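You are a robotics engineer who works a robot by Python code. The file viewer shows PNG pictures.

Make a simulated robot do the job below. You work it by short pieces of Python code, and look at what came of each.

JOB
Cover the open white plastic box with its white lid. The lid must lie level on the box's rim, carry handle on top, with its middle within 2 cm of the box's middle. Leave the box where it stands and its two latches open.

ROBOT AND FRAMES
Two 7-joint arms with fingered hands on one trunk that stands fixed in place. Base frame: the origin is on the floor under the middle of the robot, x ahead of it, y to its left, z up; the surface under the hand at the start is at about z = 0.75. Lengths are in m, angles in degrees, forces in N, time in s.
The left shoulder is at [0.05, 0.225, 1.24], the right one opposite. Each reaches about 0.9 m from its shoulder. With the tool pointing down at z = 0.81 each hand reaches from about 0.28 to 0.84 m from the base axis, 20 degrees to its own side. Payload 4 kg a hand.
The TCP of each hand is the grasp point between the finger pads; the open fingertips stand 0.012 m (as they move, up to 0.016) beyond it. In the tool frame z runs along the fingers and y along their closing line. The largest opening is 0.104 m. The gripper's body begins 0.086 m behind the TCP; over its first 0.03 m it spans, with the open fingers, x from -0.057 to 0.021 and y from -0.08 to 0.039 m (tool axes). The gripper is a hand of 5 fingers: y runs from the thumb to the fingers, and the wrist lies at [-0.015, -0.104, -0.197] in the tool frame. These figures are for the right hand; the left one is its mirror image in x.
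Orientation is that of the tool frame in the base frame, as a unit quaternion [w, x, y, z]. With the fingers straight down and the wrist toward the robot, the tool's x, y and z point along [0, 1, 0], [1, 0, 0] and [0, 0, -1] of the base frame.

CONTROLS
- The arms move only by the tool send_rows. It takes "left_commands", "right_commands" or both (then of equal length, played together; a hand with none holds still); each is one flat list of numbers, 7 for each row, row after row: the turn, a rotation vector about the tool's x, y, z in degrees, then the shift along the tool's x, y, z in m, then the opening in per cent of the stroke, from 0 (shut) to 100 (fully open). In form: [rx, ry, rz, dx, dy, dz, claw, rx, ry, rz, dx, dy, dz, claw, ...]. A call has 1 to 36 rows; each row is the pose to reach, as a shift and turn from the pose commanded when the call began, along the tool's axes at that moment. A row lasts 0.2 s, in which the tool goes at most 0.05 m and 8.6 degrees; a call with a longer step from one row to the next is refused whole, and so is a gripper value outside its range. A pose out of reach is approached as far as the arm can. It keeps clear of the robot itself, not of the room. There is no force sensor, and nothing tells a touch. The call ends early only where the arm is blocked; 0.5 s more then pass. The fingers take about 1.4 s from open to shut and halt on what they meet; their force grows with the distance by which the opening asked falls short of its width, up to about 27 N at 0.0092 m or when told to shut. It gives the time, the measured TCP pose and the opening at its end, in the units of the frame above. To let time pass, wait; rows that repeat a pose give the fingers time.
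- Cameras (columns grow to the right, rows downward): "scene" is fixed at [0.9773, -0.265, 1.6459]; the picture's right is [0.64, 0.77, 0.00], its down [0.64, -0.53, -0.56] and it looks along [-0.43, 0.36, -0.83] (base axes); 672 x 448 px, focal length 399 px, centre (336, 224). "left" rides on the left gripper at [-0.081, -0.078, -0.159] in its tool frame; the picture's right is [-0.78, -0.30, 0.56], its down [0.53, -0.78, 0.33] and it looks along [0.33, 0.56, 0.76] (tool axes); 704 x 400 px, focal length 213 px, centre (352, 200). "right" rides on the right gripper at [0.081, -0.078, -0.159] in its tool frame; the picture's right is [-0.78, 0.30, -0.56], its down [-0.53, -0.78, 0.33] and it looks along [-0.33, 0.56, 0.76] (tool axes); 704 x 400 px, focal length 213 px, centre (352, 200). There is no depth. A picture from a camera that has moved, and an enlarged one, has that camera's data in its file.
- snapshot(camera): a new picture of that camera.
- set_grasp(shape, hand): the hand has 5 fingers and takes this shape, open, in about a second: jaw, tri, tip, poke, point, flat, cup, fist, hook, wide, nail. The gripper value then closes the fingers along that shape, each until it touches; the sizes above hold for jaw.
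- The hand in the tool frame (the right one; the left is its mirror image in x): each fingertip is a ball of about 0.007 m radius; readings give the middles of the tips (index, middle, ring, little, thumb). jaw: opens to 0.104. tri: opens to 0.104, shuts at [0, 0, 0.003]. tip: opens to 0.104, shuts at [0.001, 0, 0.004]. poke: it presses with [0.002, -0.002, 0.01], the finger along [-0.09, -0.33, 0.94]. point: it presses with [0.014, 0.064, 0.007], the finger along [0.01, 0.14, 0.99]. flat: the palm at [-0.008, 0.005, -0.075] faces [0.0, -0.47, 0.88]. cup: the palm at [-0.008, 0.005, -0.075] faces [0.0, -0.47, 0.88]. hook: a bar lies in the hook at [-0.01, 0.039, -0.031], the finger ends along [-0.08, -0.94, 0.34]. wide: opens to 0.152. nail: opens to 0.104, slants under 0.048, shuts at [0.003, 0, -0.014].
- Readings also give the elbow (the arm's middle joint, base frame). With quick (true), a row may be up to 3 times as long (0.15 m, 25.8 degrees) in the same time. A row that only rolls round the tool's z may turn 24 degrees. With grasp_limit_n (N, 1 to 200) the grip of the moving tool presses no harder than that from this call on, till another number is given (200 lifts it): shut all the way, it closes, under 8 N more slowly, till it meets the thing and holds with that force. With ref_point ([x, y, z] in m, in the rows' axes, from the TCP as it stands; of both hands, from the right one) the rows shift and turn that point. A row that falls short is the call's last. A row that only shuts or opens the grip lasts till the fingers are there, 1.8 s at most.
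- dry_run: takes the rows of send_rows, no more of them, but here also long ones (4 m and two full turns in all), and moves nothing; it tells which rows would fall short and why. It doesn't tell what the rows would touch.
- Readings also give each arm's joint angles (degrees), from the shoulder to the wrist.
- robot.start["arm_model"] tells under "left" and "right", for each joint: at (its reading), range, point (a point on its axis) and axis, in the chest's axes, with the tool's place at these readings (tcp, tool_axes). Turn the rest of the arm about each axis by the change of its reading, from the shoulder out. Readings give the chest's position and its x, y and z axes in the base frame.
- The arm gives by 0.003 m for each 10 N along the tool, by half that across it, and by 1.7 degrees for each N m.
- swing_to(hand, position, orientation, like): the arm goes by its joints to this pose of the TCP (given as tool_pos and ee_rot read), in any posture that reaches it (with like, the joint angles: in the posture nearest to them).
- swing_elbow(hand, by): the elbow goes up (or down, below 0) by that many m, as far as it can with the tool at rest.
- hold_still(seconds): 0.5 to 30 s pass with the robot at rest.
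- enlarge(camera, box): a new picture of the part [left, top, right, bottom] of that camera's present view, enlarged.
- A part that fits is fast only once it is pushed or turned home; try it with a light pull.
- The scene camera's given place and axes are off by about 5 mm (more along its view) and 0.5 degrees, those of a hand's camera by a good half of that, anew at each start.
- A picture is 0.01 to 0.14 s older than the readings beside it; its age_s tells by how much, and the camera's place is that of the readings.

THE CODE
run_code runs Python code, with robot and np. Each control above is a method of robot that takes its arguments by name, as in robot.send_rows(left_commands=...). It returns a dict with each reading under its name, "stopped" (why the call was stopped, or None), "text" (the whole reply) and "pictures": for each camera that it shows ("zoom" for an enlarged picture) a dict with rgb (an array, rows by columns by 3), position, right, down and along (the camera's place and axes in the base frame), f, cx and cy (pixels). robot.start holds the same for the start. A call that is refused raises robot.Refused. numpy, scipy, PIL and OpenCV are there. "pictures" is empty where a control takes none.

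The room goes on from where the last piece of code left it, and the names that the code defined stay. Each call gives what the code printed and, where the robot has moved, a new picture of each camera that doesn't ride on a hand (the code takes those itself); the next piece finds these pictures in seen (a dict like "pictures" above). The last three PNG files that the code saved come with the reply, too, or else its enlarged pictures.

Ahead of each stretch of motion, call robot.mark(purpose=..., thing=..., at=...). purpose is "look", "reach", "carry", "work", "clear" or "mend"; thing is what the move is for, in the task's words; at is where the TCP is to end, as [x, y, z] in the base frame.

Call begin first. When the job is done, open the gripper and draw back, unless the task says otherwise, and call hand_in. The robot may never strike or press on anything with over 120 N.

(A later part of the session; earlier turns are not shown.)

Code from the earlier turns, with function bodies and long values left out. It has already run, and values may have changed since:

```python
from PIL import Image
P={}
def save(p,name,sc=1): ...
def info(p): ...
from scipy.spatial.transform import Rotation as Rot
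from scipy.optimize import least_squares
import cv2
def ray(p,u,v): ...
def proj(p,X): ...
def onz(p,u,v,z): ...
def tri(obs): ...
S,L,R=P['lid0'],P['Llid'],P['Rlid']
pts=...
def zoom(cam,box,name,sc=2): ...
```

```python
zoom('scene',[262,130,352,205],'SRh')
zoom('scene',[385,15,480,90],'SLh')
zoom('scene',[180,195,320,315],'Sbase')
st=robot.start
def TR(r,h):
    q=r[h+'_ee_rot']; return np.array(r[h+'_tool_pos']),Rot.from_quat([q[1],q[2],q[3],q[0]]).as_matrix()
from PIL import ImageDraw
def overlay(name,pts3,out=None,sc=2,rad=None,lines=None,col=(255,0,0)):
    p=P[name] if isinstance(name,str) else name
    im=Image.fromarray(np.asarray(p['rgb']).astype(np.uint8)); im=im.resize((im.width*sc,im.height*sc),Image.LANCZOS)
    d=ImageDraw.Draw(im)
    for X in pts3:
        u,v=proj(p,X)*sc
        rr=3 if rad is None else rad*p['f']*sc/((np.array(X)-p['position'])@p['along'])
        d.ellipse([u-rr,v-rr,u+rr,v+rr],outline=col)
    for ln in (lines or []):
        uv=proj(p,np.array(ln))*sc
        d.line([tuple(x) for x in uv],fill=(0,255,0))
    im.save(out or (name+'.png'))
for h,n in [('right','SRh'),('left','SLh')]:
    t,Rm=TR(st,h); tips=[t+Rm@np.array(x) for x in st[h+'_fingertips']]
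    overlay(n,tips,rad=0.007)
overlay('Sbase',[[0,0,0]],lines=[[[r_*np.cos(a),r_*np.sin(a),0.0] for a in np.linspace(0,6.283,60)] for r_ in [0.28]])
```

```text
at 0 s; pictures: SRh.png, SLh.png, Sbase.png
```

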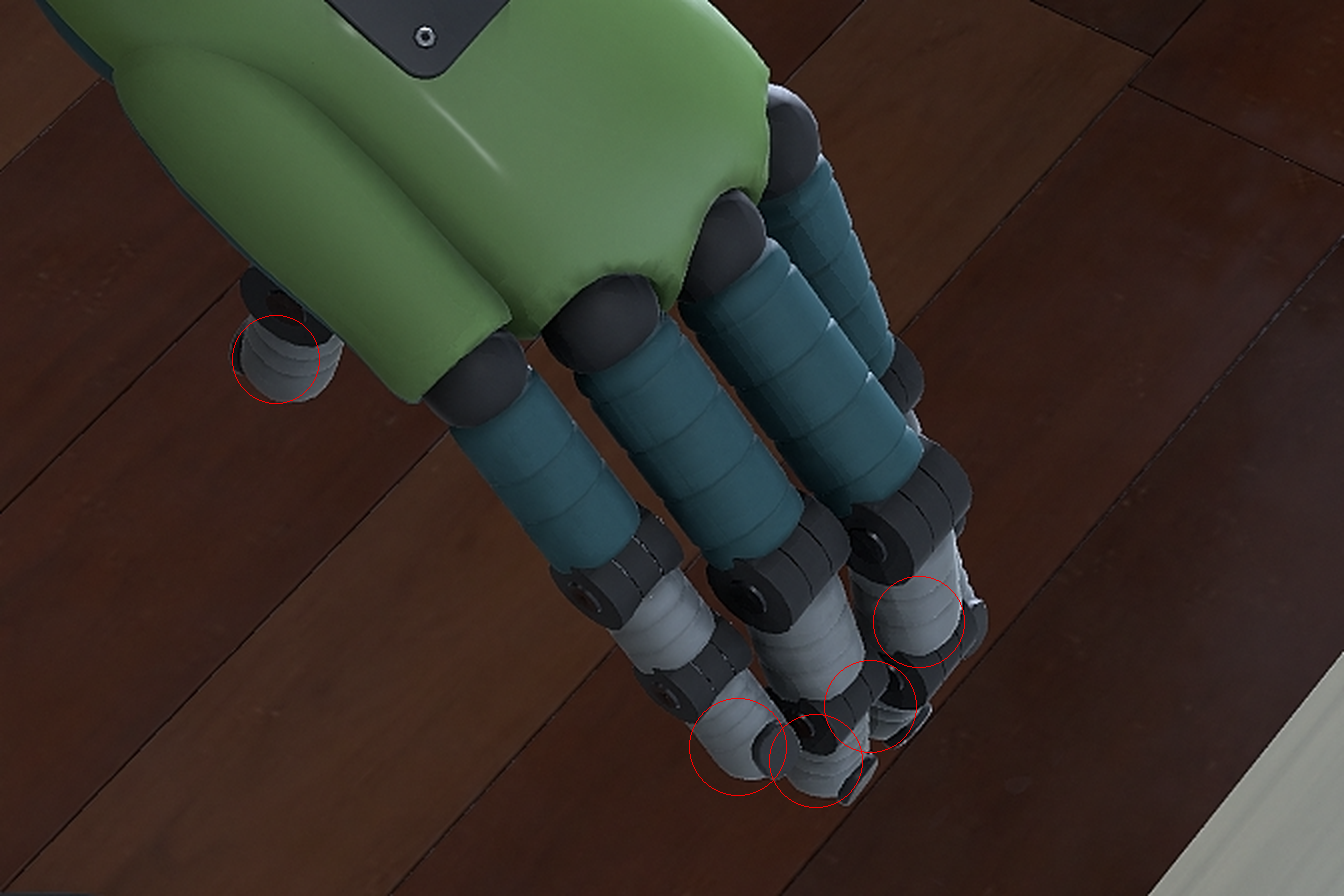

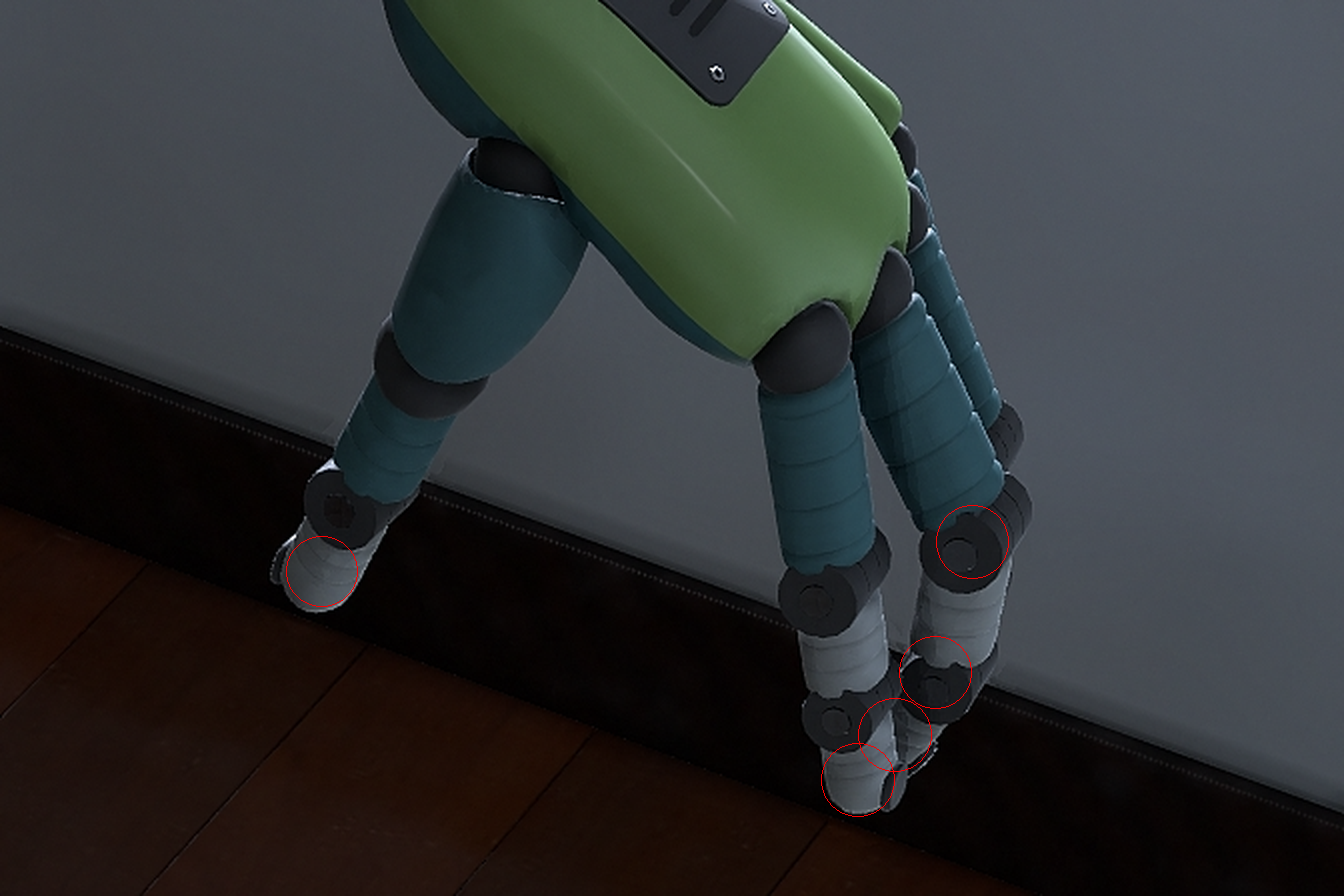

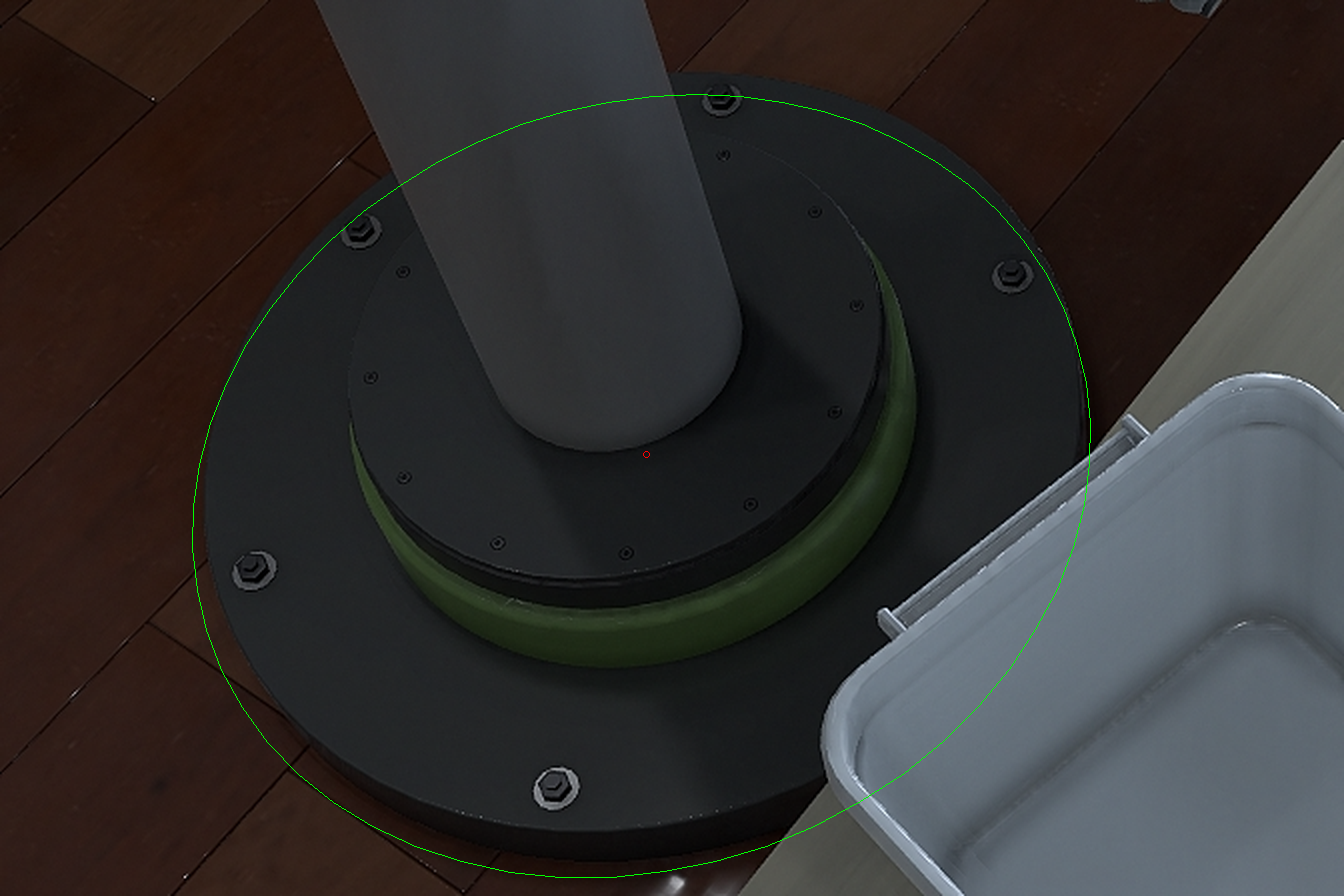

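```python
zoom('left',[290,150,410,330],'Lf')
zoom('right',[290,150,410,330],'Rf')
for h,n in [('right','Rf'),('left','Lf')]:
    t,Rm=TR(st,h); tips=[t+Rm@np.array(x) for x in st[h+'_fingertips']]
    overlay(n,tips,rad=0.007)
    print(n,proj(P[n],np.array(tips))*2)
for h,n in [('right','SRh'),('left','SLh')]:
    t,Rm=TR(st,h); tips=[t+Rm@np.array(x) for x in st[h+'_fingertips']]
    print(n,proj(P[n],np.array(tips))*2)
```

```text
Rf [[752.0654 171.6598]
 [802.8532 207.1974]
 [865.8077 234.1216]
 [967.0653 252.4926]
 [598.2721 698.1482]]
Lf [[682.5708 173.6438]
 [628.6298 209.4142]
 [566.8724 238.9517]
 [470.7199 259.1674]
 [837.389  704.038 ]]
SRh [[919.3136 621.5854]
 [870.8154 706.322 ]
 [815.8977 760.8041]
 [737.8556 747.1353]
 [276.2557 359.2708]]
SLh [[857.8809 780.2942]
 [895.2445 735.2533]
 [935.6544 672.1128]
 [972.629  542.2151]
 [322.0603 571.7034]]
at 0 s; pictures: Rf.png, Lf.png
```

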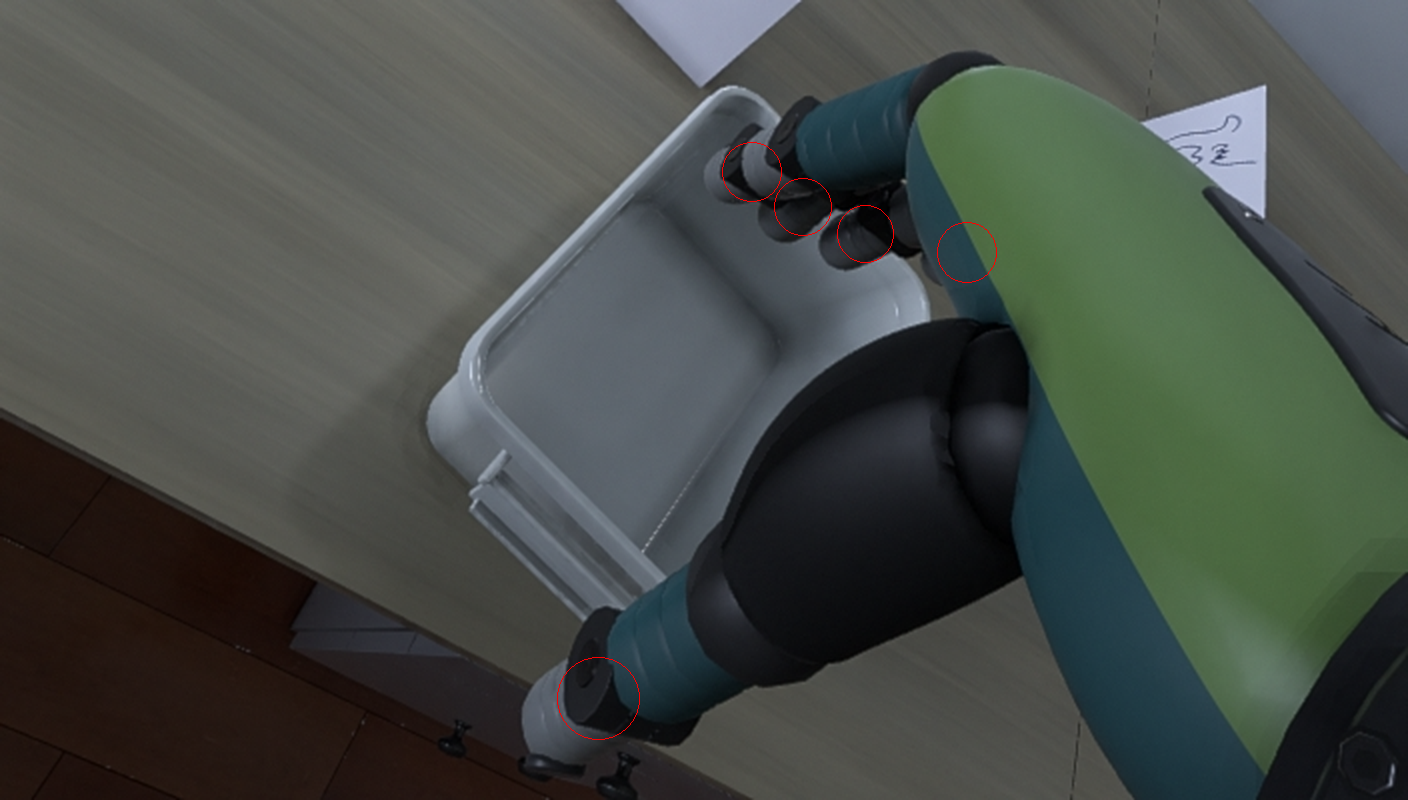

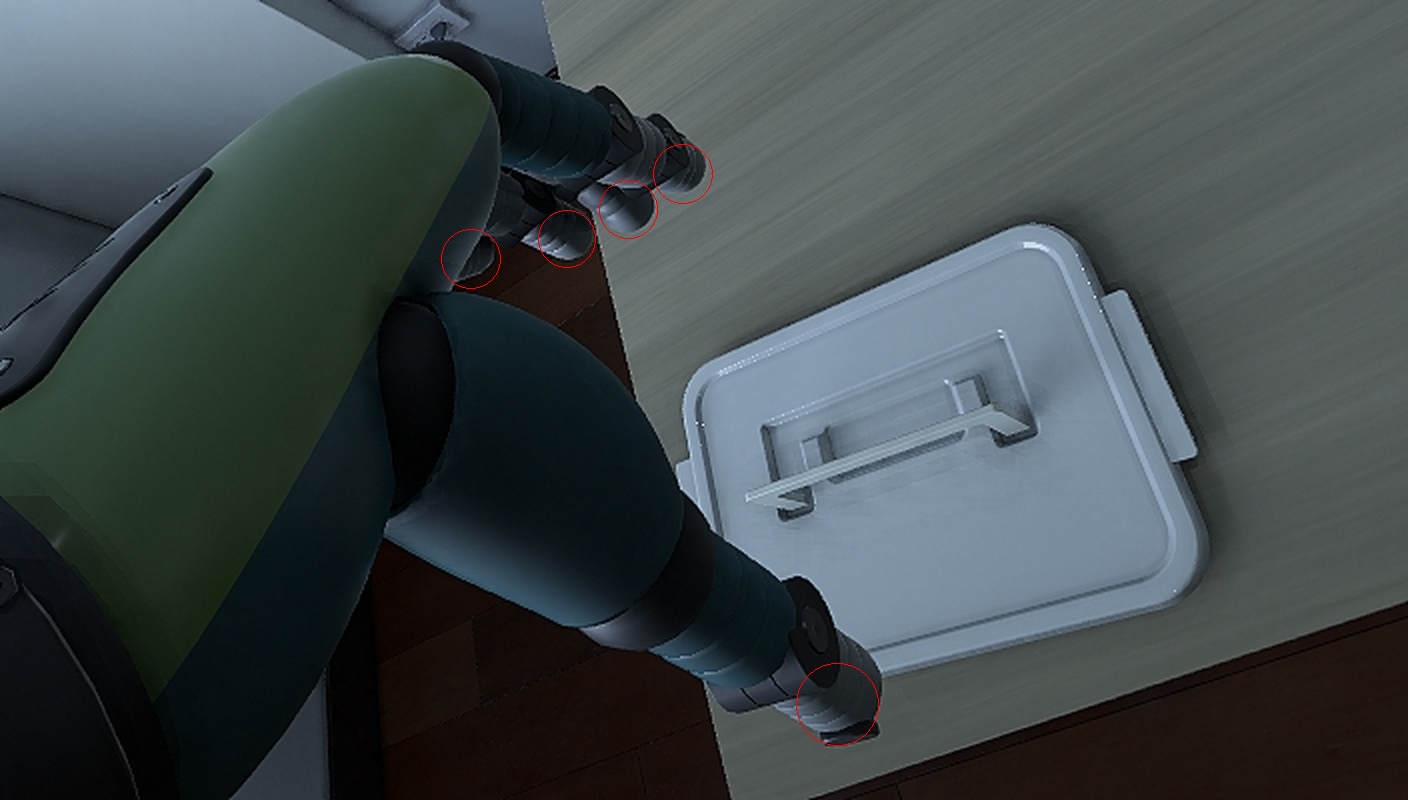

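```python
CAM={'lid0':'scene','box0':'scene','S0':'scene','Sh':'scene','Sb1':'scene','Sb2':'scene','Sc':'scene','SRh':'scene','SLh':'scene','Sbase':'scene',
'L0':'left','Llid':'left','Lc':'left','Lf':'left','R0':'right','Rlid':'right','Rbox':'right','Rc':'right','Rf':'right'}
def corr(p,x):
    A=np.stack([p['right'],p['down'],p['along']],1)
    q=dict(p); q['position']=np.array(p['position'])+A@x[:3]
    B=A@Rot.from_rotvec(x[3:6]).as_matrix()
    q['right'],q['down'],q['along']=B[:,0],B[:,1],B[:,2]
    return q
# obs in 2x pixel coordinates: (picture,u,v,sigma)
OBS={'hnear':[('Sh',452,546,4),('Llid',765,346,3),('Rlid',340,382,4)],
'hfar':[('Sh',839,130,4),('Llid',425,472,3)],
'tabA':[('lid0',542,771,5),('Llid',948,187,4),('Rlid',748,587,5)],
'tabB':[('Sh',33,828,5),('Llid',1048,415,4),('Rlid',495,699,5)],
'recA':[('Sh',619,859,4),('Llid',779,242,3),('Rlid',588,453,4)],
'recB':[('Sh',1023,390,5),('Llid',446,374,3),('Rlid',120,84,6)],
'tcorner':[('lid0',496,10,3),('L0',716,669,1.5)],
'cTopL':[('Sc',941,108,2),('Lc',66,119,2),('Rc',482,145,2)],
'cTopR':[('Sc',547,628,3),('Rc',826,528,2)],
'cBotL':[('Sc',693,217,2),('Lc',127,459,2),('Rc',289,396,2)],
'cBotR':[('Sc',332,678,2),('Lc',718,134,2),('Rc',604,721,2)],
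'cBackL':[('Sc',886,363,3),('Lc',64,368,2)],
'loop1':[('Sc',661,322,2),('Lc',272,266,2),('Rc',447,427,2)],
'loop2':[('Sc',602,397,3),('Lc',364,218,2),('Rc',494,484,2)],
'loop3':[('Sc',531,493,3),('Lc',493,131,2),('Rc',566,548,2)],
'start':[('Sc',817,197,2),('Lc',149,201,2),('Rc',456,272,2)],
'peg':[('Sb1',661,179,4),('Rbox',459,568,4)],
}
KNOWN=[]
tL,RL=TR(st,'left'); tipsL=np.array([tL+RL@np.array(x) for x in st['left_fingertips']])
tR,RR=TR(st,'right'); tipsR=np.array([tR+RR@np.array(x) for x in st['right_fingertips']])
KNOWN+=[('SLh',tipsL[0],859,779,5),('SLh',tipsL[4],320,576,5),('SRh',tipsR[4],287,360,7),('SRh',tipsR[2],825,755,8),('SRh',tipsR[3],746,740,8)]
KNOWN+=[('Lf',tipsL[0],679,169,4),('Lf',tipsL[1],627,208,4),('Lf',tipsL[2],566,234,4),('Lf',tipsL[4],838,698,6)]
KNOWN+=[('Rf',tipsR[0],733,175,4),('Rf',tipsR[1],786,214,4),('Rf',tipsR[2],847,242,4),('Rf',tipsR[4],564,718,6)]
EQZ=[('hnear','hfar'),('tabA','tabB'),('recA','recB'),('cTopL','cTopR'),('cBotL','cBotR'),('cBotL','cBackL'),('cBotL','tcorner')]
cams=['scene','left','right']
def bundle():
    names=list(OBS)
    X0=np.array([tri([(P[n],u/2,v/2) for n,u,v,s in OBS[k]])[0] for k in names])
    def res(x):
        c={k:x[6*i:6*i+6] for i,k in enumerate(cams)}; X=dict(zip(names,x[18:].reshape(-1,3)))
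        out=[c['scene'][:3]/np.array([.004,.004,.007]),c['scene'][3:]/np.radians(.4)]
        for k in ['left','right']: out+=[c[k][:3]/.003,c[k][3:]/np.radians(.3)]
        for k in names:
            for n,u,v,s in OBS[k]: out.append((proj(corr(P[n],c[CAM[n]]),X[k])*2-[u,v])/s)
        for n,Y,u,v,s in KNOWN: out.append((proj(corr(P[n],c[CAM[n]]),Y)*2-[u,v])/s)
        for a,b in EQZ: out.append([(X[a][2]-X[b][2])/.0007])
        return np.concatenate(out)
    s=least_squares(res,np.r_[np.zeros(18),X0.ravel()],x_scale=0.001,loss='soft_l1')
    c={k:s.x[6*i:6*i+6] for i,k in enumerate(cams)}; X=dict(zip(names,s.x[18:].reshape(-1,3)))
    print('cost',s.cost,len(s.fun),np.abs(s.fun).max())
    for k in cams: print(k,c[k][:3]*1000,np.degrees(c[k][3:]))
    for k in names: print(k,X[k],[np.round(proj(corr(P[n],c[CAM[n]]),X[k])*2-[u,v],1) for n,u,v,s_ in OBS[k]])
    return c,X
C,X=bundle()
def cp(n): return corr(P[n],C[CAM[n]])
```

```text
cost 9.418862590813573 143 1.5908598079618674
scene [ 0.3109  0.1075 -5.0504] [-0.0778 -0.1197  0.1149]
left [ 0.412   0.6963 -1.1117] [-0.0598  0.0018  0.2804]
right [ 4.7726 -0.9781  2.8405] [0.2029 0.002  0.1399]
hnear [0.5345 0.4456 0.8043] [array([ 1.9, -1.2]), array([1.2, 4. ]), array([ 2.5, -0.1])]
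hfar [0.5082 0.5795 0.8042] [array([-0.3, -0.3]), array([-0.2, -0.4])]
tabA [0.5917 0.3877 0.7613] [array([-5.9,  1.2]), array([-2.3, -0.4]), array([ 0.8, -1.8])]
tabB [0.5111 0.3711 0.7613] [array([0.8, 1.6]), array([ 1.6, -1.5]), array([-4.5, -0.6])]
recA [0.5834 0.4487 0.7601] [array([-0.8, -1.1]), array([-0.1,  0.2]), array([ 2.2, -1.4])]
recB [0.5543 0.5955 0.7602] [array([-0.5,  3.3]), array([-1.5, -0.3]), array([-2.6,  1.9])]
tcorner [0.3557 0.6228 0.7531] [array([-0.2,  1. ]), array([-0.6,  0.3])]
cTopL [0.945  0.2249 0.8777] [array([-0.6,  0.1]), array([-0.4,  0.2]), array([ 0.7, -0.6])]
cTopR [0.9667 0.0466 0.8778] [array([-1.2,  1. ]), array([-0.5, -0.9])]
cBotL [0.9143 0.2209 0.753 ] [array([-0.3, -0. ]), array([ 0.1, -0.4]), array([-0.1, -0.6])]
cBotR [0.9363 0.0429 0.7531] [array([-0.6,  0.2]), array([-0.7, -0.3]), array([-0.2,  0.2])]
cBackL [0.9775 0.2285 0.753 ] [array([ 0.1, -0.1]), array([ 0. , -0.1])]
loop1 [0.9312 0.1691 0.7928] [array([ 1.1, -0.4]), array([0.7, 0.1]), array([-0.2,  0.7])]
loop2 [0.9344 0.1415 0.7907] [array([ 1.2, -0.8]), array([0.2, 0.4]), array([0.6, 0.5])]
loop3 [0.9397 0.1051 0.7945] [array([ 1.6, -0.4]), array([0.7, 0.5]), array([0.2, 0. ])]
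start [0.938  0.2041 0.8383] [array([-0. ,  0.1]), array([-0.3, -0.8]), array([-0.9,  0.3])]
peg [ 0.5931 -0.0218  0.859 ] [array([ 0.1, -0. ]), array([0. , 0.1])]
at 0 s; pictures: none, as the robot has not moved
```

```python
def rr_sd(xy,cx,cy,th,a,b,r):
    d=np.atleast_2d(xy)-[cx,cy]; c,s=np.cos(th),np.sin(th)
    l=np.stack([d[:,0]*c+d[:,1]*s,-d[:,0]*s+d[:,1]*c],1)
    q=np.abs(l)-[a-r,b-r]
    return np.linalg.norm(np.maximum(q,0),axis=1)+np.minimum(q.max(1),0)-r
def rr_pts(cx,cy,th,a,b,r,z,n=10):
    out=[]
    for i,(sx,sy) in enumerate([(1,1),(-1,1),(-1,-1),(1,-1)]):
        for t in np.linspace(i*np.pi/2,(i+1)*np.pi/2,n): out.append([sx*(a-r)+r*np.cos(t),sy*(b-r)+r*np.sin(t)])
    out.append(out[0]); o=np.array(out); c,s=np.cos(th),np.sin(th)
    return np.stack([cx+o[:,0]*c-o[:,1]*s,cy+o[:,0]*s+o[:,1]*c,np.full(len(o),z)],1)
def ortho(p,c,half,z,res=0.0004,th=0):
    n=int(2*half/res); g=(np.arange(n)-n/2+.5)*res
    A,B=np.meshgrid(g,-g)   # right=A along heading th, up=B
    Xg=np.stack([c[0]+A*np.cos(th)-B*np.sin(th),c[1]+A*np.sin(th)+B*np.cos(th),np.full_like(A,z)],-1)
    uv=proj(p,Xg.reshape(-1,3)).reshape(n,n,2).astype(np.float32)-0.5
    return cv2.remap(np.asarray(p['rgb']).astype(np.uint8),uv[...,0],uv[...,1],cv2.INTER_CUBIC)
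outer=[('Sb1',u,v) for u,v in [(330,496),(500,357),(740,169),(790,133),(860,111),(920,123),(960,147),(1100,275),(1340,494),(250,559),(218,605)]]
outer+=[('Sb2',u,v) for u,v in [(895,0),(990,87),(1022,130)]]
outer+=[('Rbox',u,v) for u,v in [(450,383),(600,231),(735,95),(765,80),(800,92),(990,312),(1008,340)]]
inner=[('Sb1',u,v) for u,v in [(260,724),(330,803),(415,892)]]+[('Sb2',u,v) for u,v in [(3,316),(180,512),(360,706),(400,730),(440,737),(490,726),(530,694),(700,524),(900,326),(970,258)]]
inner+=[('Rbox',u,v) for u,v in [(480,483),(560,565),(660,662)]]
def resb(x):
    cx,cy,th,a,b,r,z,w=x
    o=np.array([onz(cp(n),u/2,v/2,z)[:2] for n,u,v in outer]); i=np.array([onz(cp(n),u/2,v/2,z)[:2] for n,u,v in inner])
    return np.r_[rr_sd(o,cx,cy,th,a,b,r),rr_sd(i,cx,cy,th,a,b,r)+w]*1000
s=least_squares(resb,[0.72,-0.05,0.15,0.13,0.1,0.025,0.87,0.006],x_scale=0.001,loss='soft_l1'); BX=s.x
print(BX,np.degrees(BX[2]),np.round(s.fun,1))
a=ortho(cp('box0'),BX[:2],0.17,BX[6],0.0005,BX[2]); b=ortho(cp('Rbox'),BX[:2],0.17,BX[6],0.0005,BX[2])
Image.fromarray(np.hstack([a,b])).save('ob.png')
lc=(X['hnear']+X['hfar'])/2; lth=np.arctan2(*(X['hfar']-X['hnear'])[[1,0]])
a=ortho(cp('lid0'),lc[:2],0.17,0.765,0.0005,lth); b=ortho(cp('Llid'),lc[:2],0.17,0.765,0.0005,lth)
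Image.fromarray(np.hstack([a,b])).save('ol.png'); print(lc,np.degrees(lth))
```

```text
[ 0.7335 -0.0616  0.0596  0.1237  0.0938  0.0285  0.8699  0.0071] 3.4148585077241744 [-0.1  0.4 -0.1 -0.3  0.4 -0.2 -0.5 -0.4 -0.2  0.1 -0.4 -0.   0.  -0.
  0.6  0.3 -0.   0.1  0.9 -1.1  0.6  0.2  0.4 -0.1 -0.   0.3 -0.1 -0.5
 -0.5 -0.1  0.  -0.1  0.   0.3 -0.   0.5 -0.2]
[0.5214 0.5125 0.8043] 101.10997825726137
at 0 s; pictures: ob.png, ol.png
```

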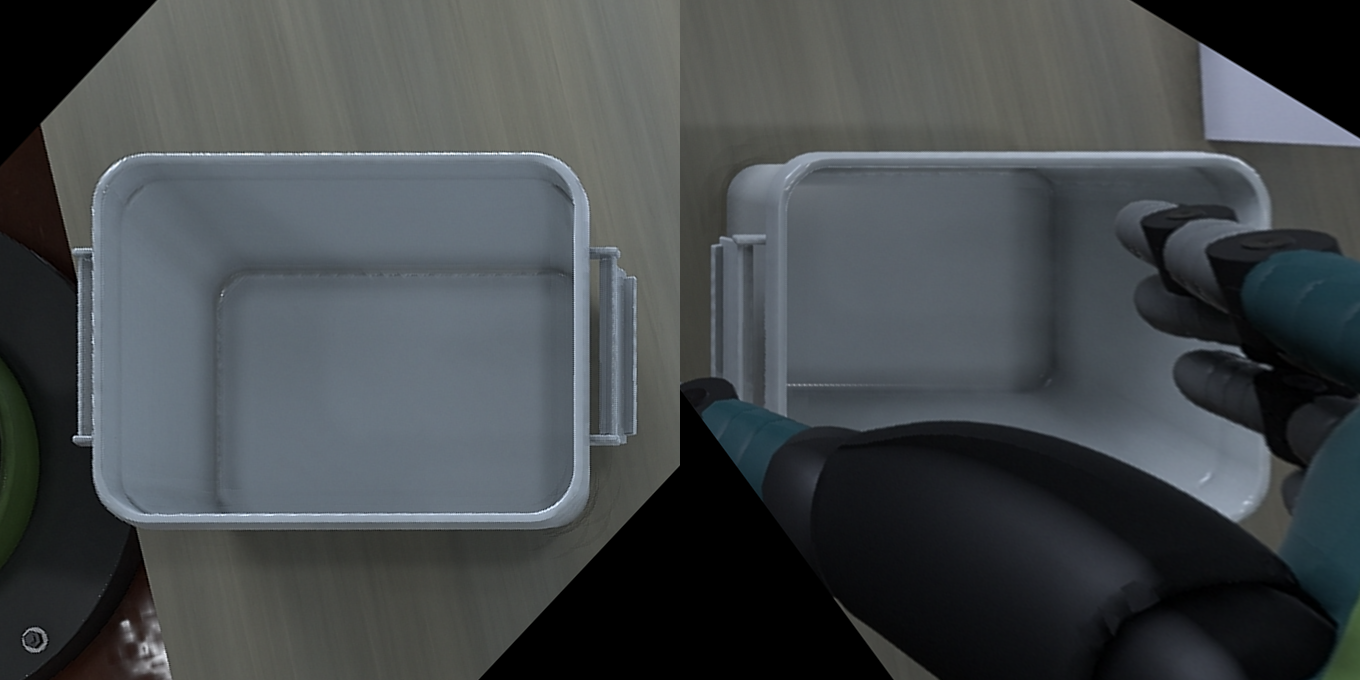

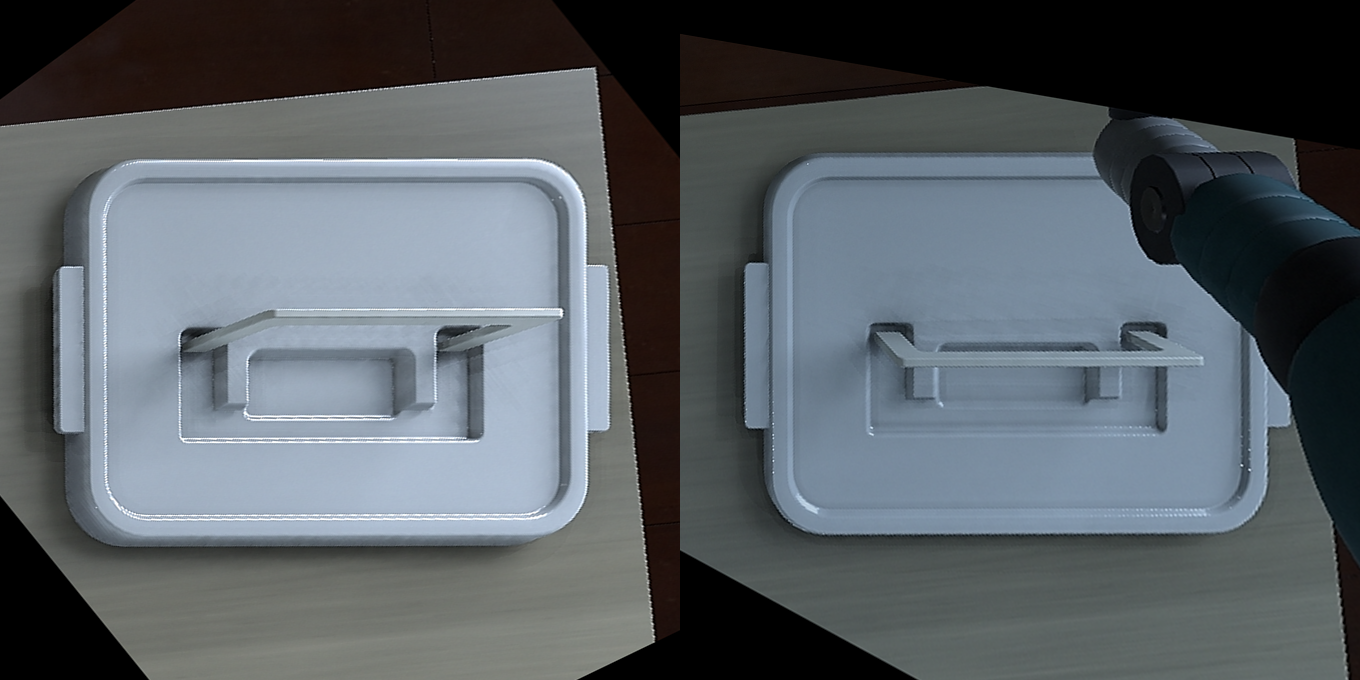

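```python
def plane_img(p,o,e1,e2,w,h,res):
    nx,ny=int(w/res),int(h/res)
    A,B=np.meshgrid((np.arange(nx)-nx/2+.5)*res,-(np.arange(ny)-ny/2+.5)*res)
    Xg=np.array(o)+A[...,None]*np.array(e1)+B[...,None]*np.array(e2)
    uv=proj(p,Xg.reshape(-1,3)).reshape(ny,nx,2).astype(np.float32)-0.5
    return cv2.remap(np.asarray(p['rgb']).astype(np.uint8),uv[...,0],uv[...,1],cv2.INTER_CUBIC)
e1=np.array([np.cos(lth),np.sin(lth),0]); nrm=np.array([np.sin(lth),-np.cos(lth),0])
a=plane_img(cp('Sh'),[*(lc[:2]+nrm[:2]*0.002),0.785],e1,[0,0,1],0.18,0.07,0.0002)
b=plane_img(cp('Llid'),[*(lc[:2]-nrm[:2]*0.002),0.785],e1,[0,0,1],0.18,0.07,0.0002)
Image.fromarray(np.vstack([a,b])).save('hp.png')
def Rtool(head,tilt=0,lean=0):
    h=np.radians(head); y=np.array([np.cos(h),np.sin(h),0]); z=np.array([0,0,-1.]); x=np.cross(y,z)
    return np.stack([x,y,z],1)@Rot.from_euler('YX',[tilt,lean],degrees=True).as_matrix()
print(Rtool(-86.6,22))
def rows_from(p0,R0,poses):
    out=[]
    for p,Rm,g in poses:
        out+=list(np.degrees(Rot.from_matrix(R0.T@Rm).as_rotvec()))+list(R0.T@(np.array(p)-p0))+[float(g)]
    return [float(x) for x in out]
for t in [15,20,24]:
    g=np.array([lc[0],lc[1],0.80])
    poses=[(g+[0,0,.08],Rtool(11.1,t),50),(g,Rtool(11.1,t),50),(g+[0,0,.15],Rtool(11.1,t),0),([0.62,0.3,0.98],Rtool(-40,t),0),([0.7335,-0.0616,0.97],Rtool(-86.6,t),0),([0.7335,-0.0616,0.915],Rtool(-86.6,t),0)]
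    r=robot.dry_run(left_commands=rows_from(tL,RL,poses)); print(t,r['text'])
```

```text
[[ 0.9256  0.0593  0.3739]
 [ 0.055  -0.9982  0.0222]
 [ 0.3746  0.     -0.9272]]
15 every row is in reach
left fingertips at the last pose, as now bent (base frame): [[0.732, -0.119, 0.911], [0.749, -0.119, 0.915], [0.764, -0.119, 0.923], [0.773, -0.116, 0.945], [0.73, -0.002, 0.914]]
20 every row is in reach
left fingertips at the last pose, as now bent (base frame): [[0.732, -0.119, 0.911], [0.749, -0.119, 0.916], [0.763, -0.119, 0.925], [0.771, -0.116, 0.948], [0.731, -0.002, 0.914]]
24 every row is in reach
left fingertips at the last pose, as now bent (base frame): [[0.733, -0.119, 0.91], [0.749, -0.119, 0.916], [0.763, -0.119, 0.927], [0.768, -0.116, 0.95], [0.731, -0.002, 0.914]]
at 0 s; pictures: scene, hp.png
```

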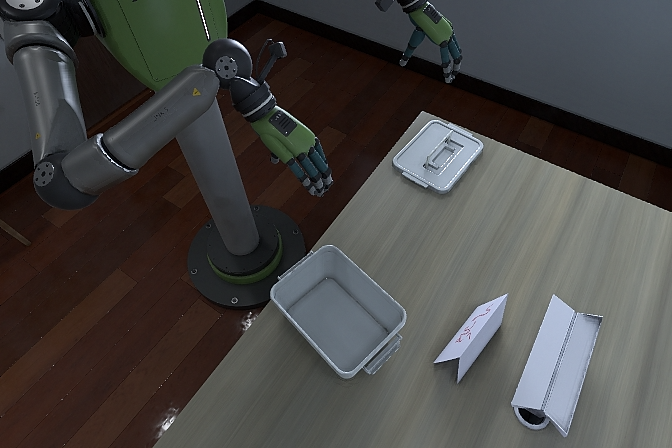

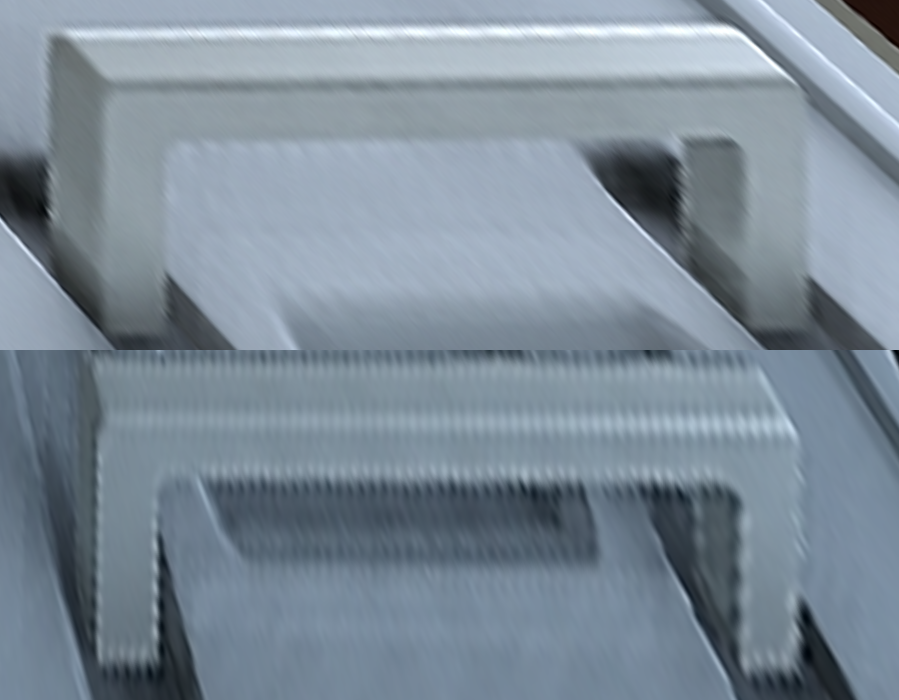

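```python
from scipy.spatial.transform import Slerp
CMD={'left':[tL.copy(),RL.copy(),100.],'right':[tR.copy(),RR.copy(),100.]}
def ease(n):
    s=np.arange(1,n+1)/n; return 0.5-0.5*np.cos(np.pi*s)
def bez(ps,s):
    ps=[np.array(p,float) for p in ps]
    while len(ps)>1: ps=[a*(1-s)+b*s for a,b in zip(ps[:-1],ps[1:])]
    return ps[0]
def path(h,ctrl,R1,g1,n,gs=None):
    p0,R0,g0=CMD[h]; sl=Slerp([0,1],Rot.from_matrix([R0,R1]))
    return [(bez([p0]+list(ctrl),s),sl(min(s,1)).as_matrix(),g0+(g1-g0)*s) for s in ease(n)]
def steps(h,poses):
    ps=[CMD[h]]+list(poses)
    return max(np.linalg.norm(np.array(a[0])-b[0]) for a,b in zip(ps[:-1],ps[1:])),max(np.degrees(Rot.from_matrix(a[1].T@b[1]).magnitude()) for a,b in zip(ps[:-1],ps[1:]))
LAST=[st]
def go(left=None,right=None,dry=False,**kw):
    a={}
    for h,ps in [('left',left),('right',right)]:
        if ps is not None: a[h+'_commands']=rows_from(CMD[h][0],CMD[h][1],ps); print(h,'max step',steps(h,ps))
    if dry:
        r=robot.dry_run(**a); print(r['text']); return r
    r=robot.send_rows(**a,**kw); LAST[0]=r
    for h,ps in [('left',left),('right',right)]:
        if ps is not None:
            CMD[h]=[np.array(ps[-1][0],float),ps[-1][1],ps[-1][2]]
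            t,Rm=TR(r,h); print(h,'pos',t,'err mm',(t-CMD[h][0])*1000,'rot err',np.degrees(Rot.from_matrix(Rm@CMD[h][1].T).as_rotvec()),'open',r[h+'_opening'],'joints',r[h+'_joint angles'],'elbow',r[h+'_elbow'])
    print('stopped',r['stopped'],'time',r['time'])
    return r
TILT=20
Rg=Rtool(np.degrees(lth)-90,TILT)
pre=np.array([lc[0],lc[1],0.85])
pl=path('left',[pre+[0,0,0.09],pre],Rg,42,13)
pr=path('right',[[0.50,-0.32,1.03]],RR,100,13)
r=go(pl,pr,dry=True)
if 'every row is in reach' in r['text'] and 'short' not in r['text']:
    robot.mark(purpose='reach',thing='carry handle of the white lid',at=[float(x) for x in pre])
    r=go(pl,pr)
    for cam,n in [('left','L1'),('right','R1')]:
        P[n]=robot.snapshot(camera=cam)['pictures'][cam]; CAM[n]=cam; save(P[n],n+'.png',2)
```

```text
left max step (np.float64(0.03102318306217035), np.float64(2.617851335989386))
right max step (np.float64(0.039601032584870306), np.float64(0.0))
every row is in reach
left fingertips at the last pose, as now bent (base frame): [[0.579, 0.519, 0.845], [0.576, 0.536, 0.85], [0.575, 0.55, 0.86], [0.57, 0.557, 0.882], [0.463, 0.502, 0.848]]
right fingertips at the last pose, as now bent (base frame): [[0.552, -0.295, 1.027], [0.558, -0.311, 1.026], [0.564, -0.327, 1.03], [0.567, -0.341, 1.049], [0.444, -0.34, 1.028]]
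left max step (np.float64(0.03102318306217035), np.float64(2.617851335989386))
right max step (np.float64(0.039601032584870306), np.float64(0.0))
left pos [0.5203 0.5131 0.8491] err mm [-1.078   0.5661 -0.9   ] rot err [0.056  0.0731 0.199 ] open 0.0404 joints [15.4, 62.2, -27.1, 97.5, 24.9, -63.4, 34.5] elbow [0.1107, 0.5294, 1.0804]
right pos [ 0.4983 -0.3203  1.0298] err mm [-1.7 -0.3 -0.2] rot err [0. 0. 0.] open 0.1037 joints [47.4, 74.3, -43.7, 118.0, 70.4, -64.1, 20.7] elbow [0.1376, -0.5568, 1.1763]
stopped None time 3.1
at 3 s; pictures: scene, L1.png, R1.png
```

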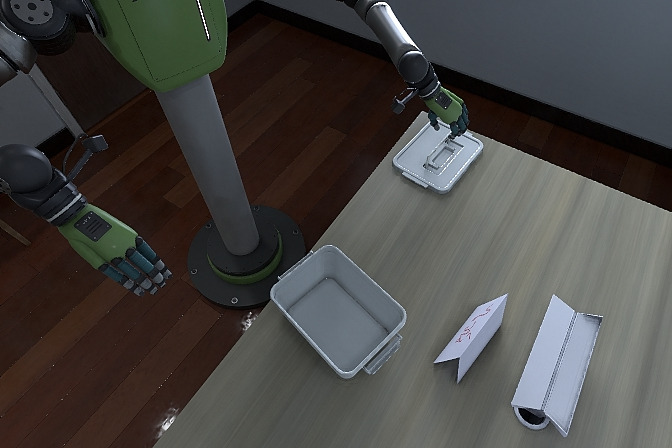

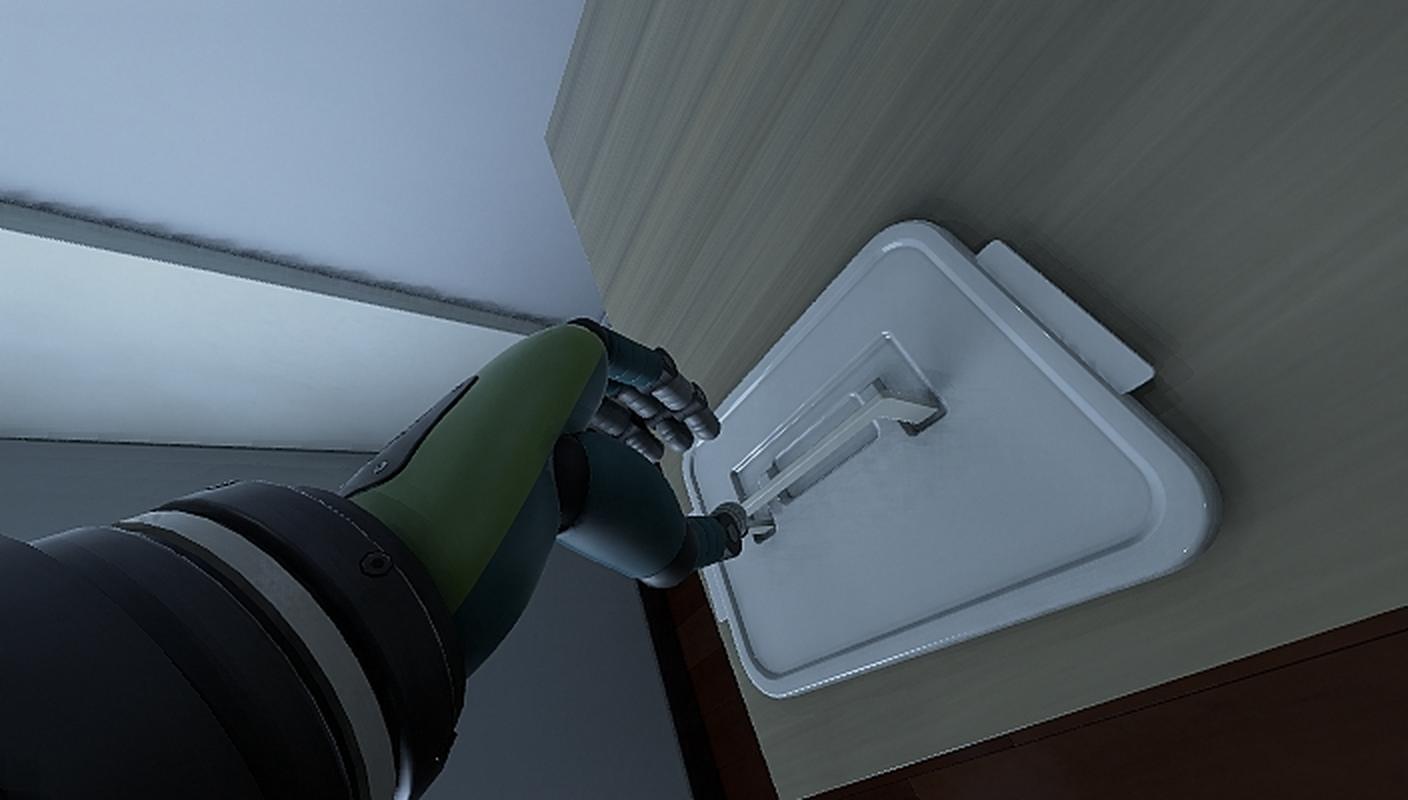

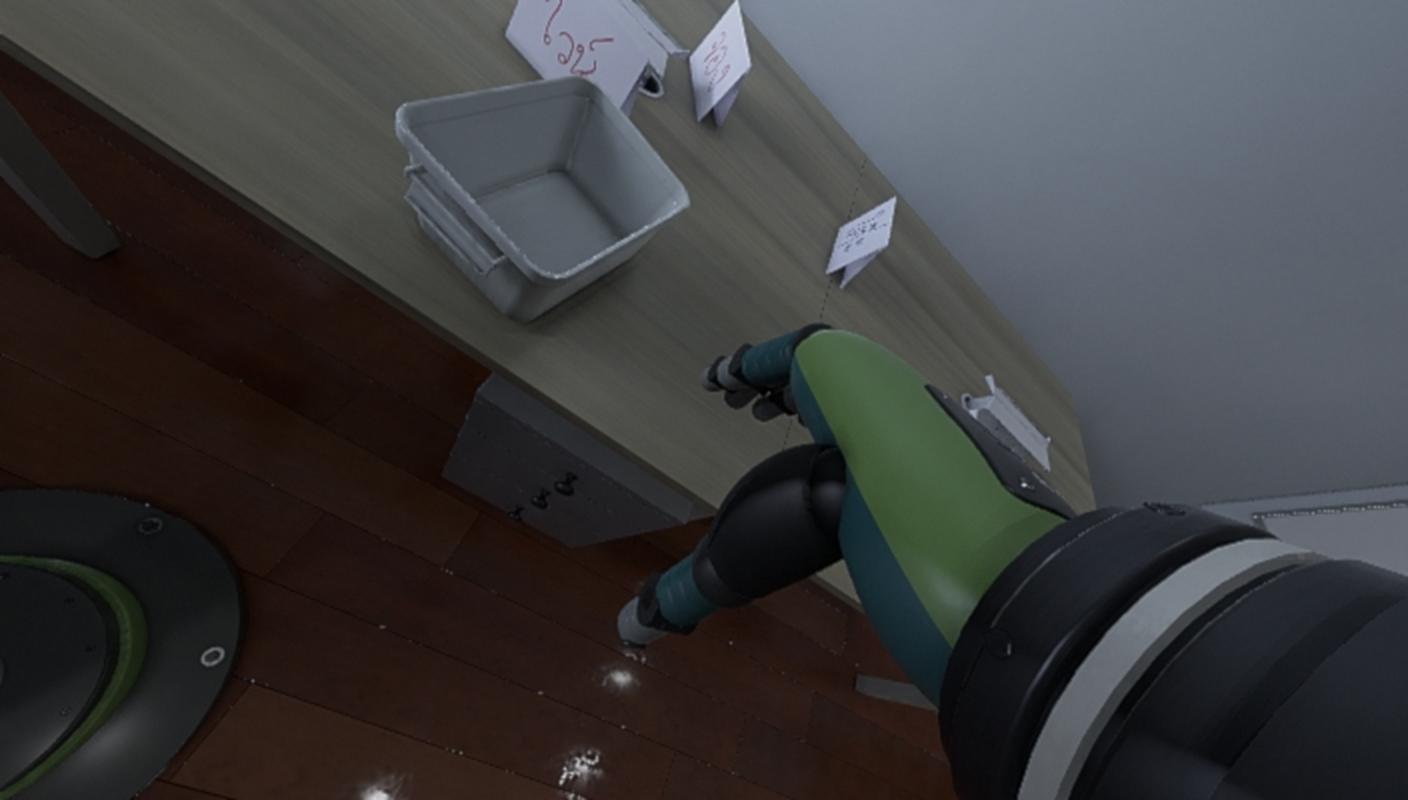

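```python
def zc(cam,box,name):
    CAM[name]=cam; return zoom(cam,box,name)
zc('left',[335,150,505,290],'L1z'); zc('right',[185,25,360,170],'R1z'); zc('scene',[400,105,490,180],'S1z')
r1=LAST[0]; t,Rm=TR(r1,'left'); tips=[t+Rm@np.array(x) for x in r1['left_fingertips']]; print(r1['left_fingertips'])
def hl(c=lc):
    e1=np.array([np.cos(lth),np.sin(lth),0]); n=np.array([np.sin(lth),-np.cos(lth),0])
    return [[c+e1*a*.07+n*b*.0022 for a,b in [(1,1),(1,-1),(-1,-1),(-1,1),(1,1)]]]
overlay(cp('L1z'),[X['hnear'],X['hfar'],X['recA'],X['recB']]+tips,'L1z.png',lines=hl())
overlay(cp('R1z'),[X['peg']],'R1z.png',lines=[rr_pts(*BX[:7])])
overlay(cp('S1z'),tips,'S1z.png',rad=0.007)
```

```text
[[-0.0068, 0.0267, 0.0042], [0.0107, 0.0279, 0.0039], [0.0278, 0.0286, -0.0001], [0.0415, 0.032, -0.0124], [-0.0007, -0.0266, 0.0029]]
at 3 s; pictures: L1z.png, R1z.png, S1z.png
```

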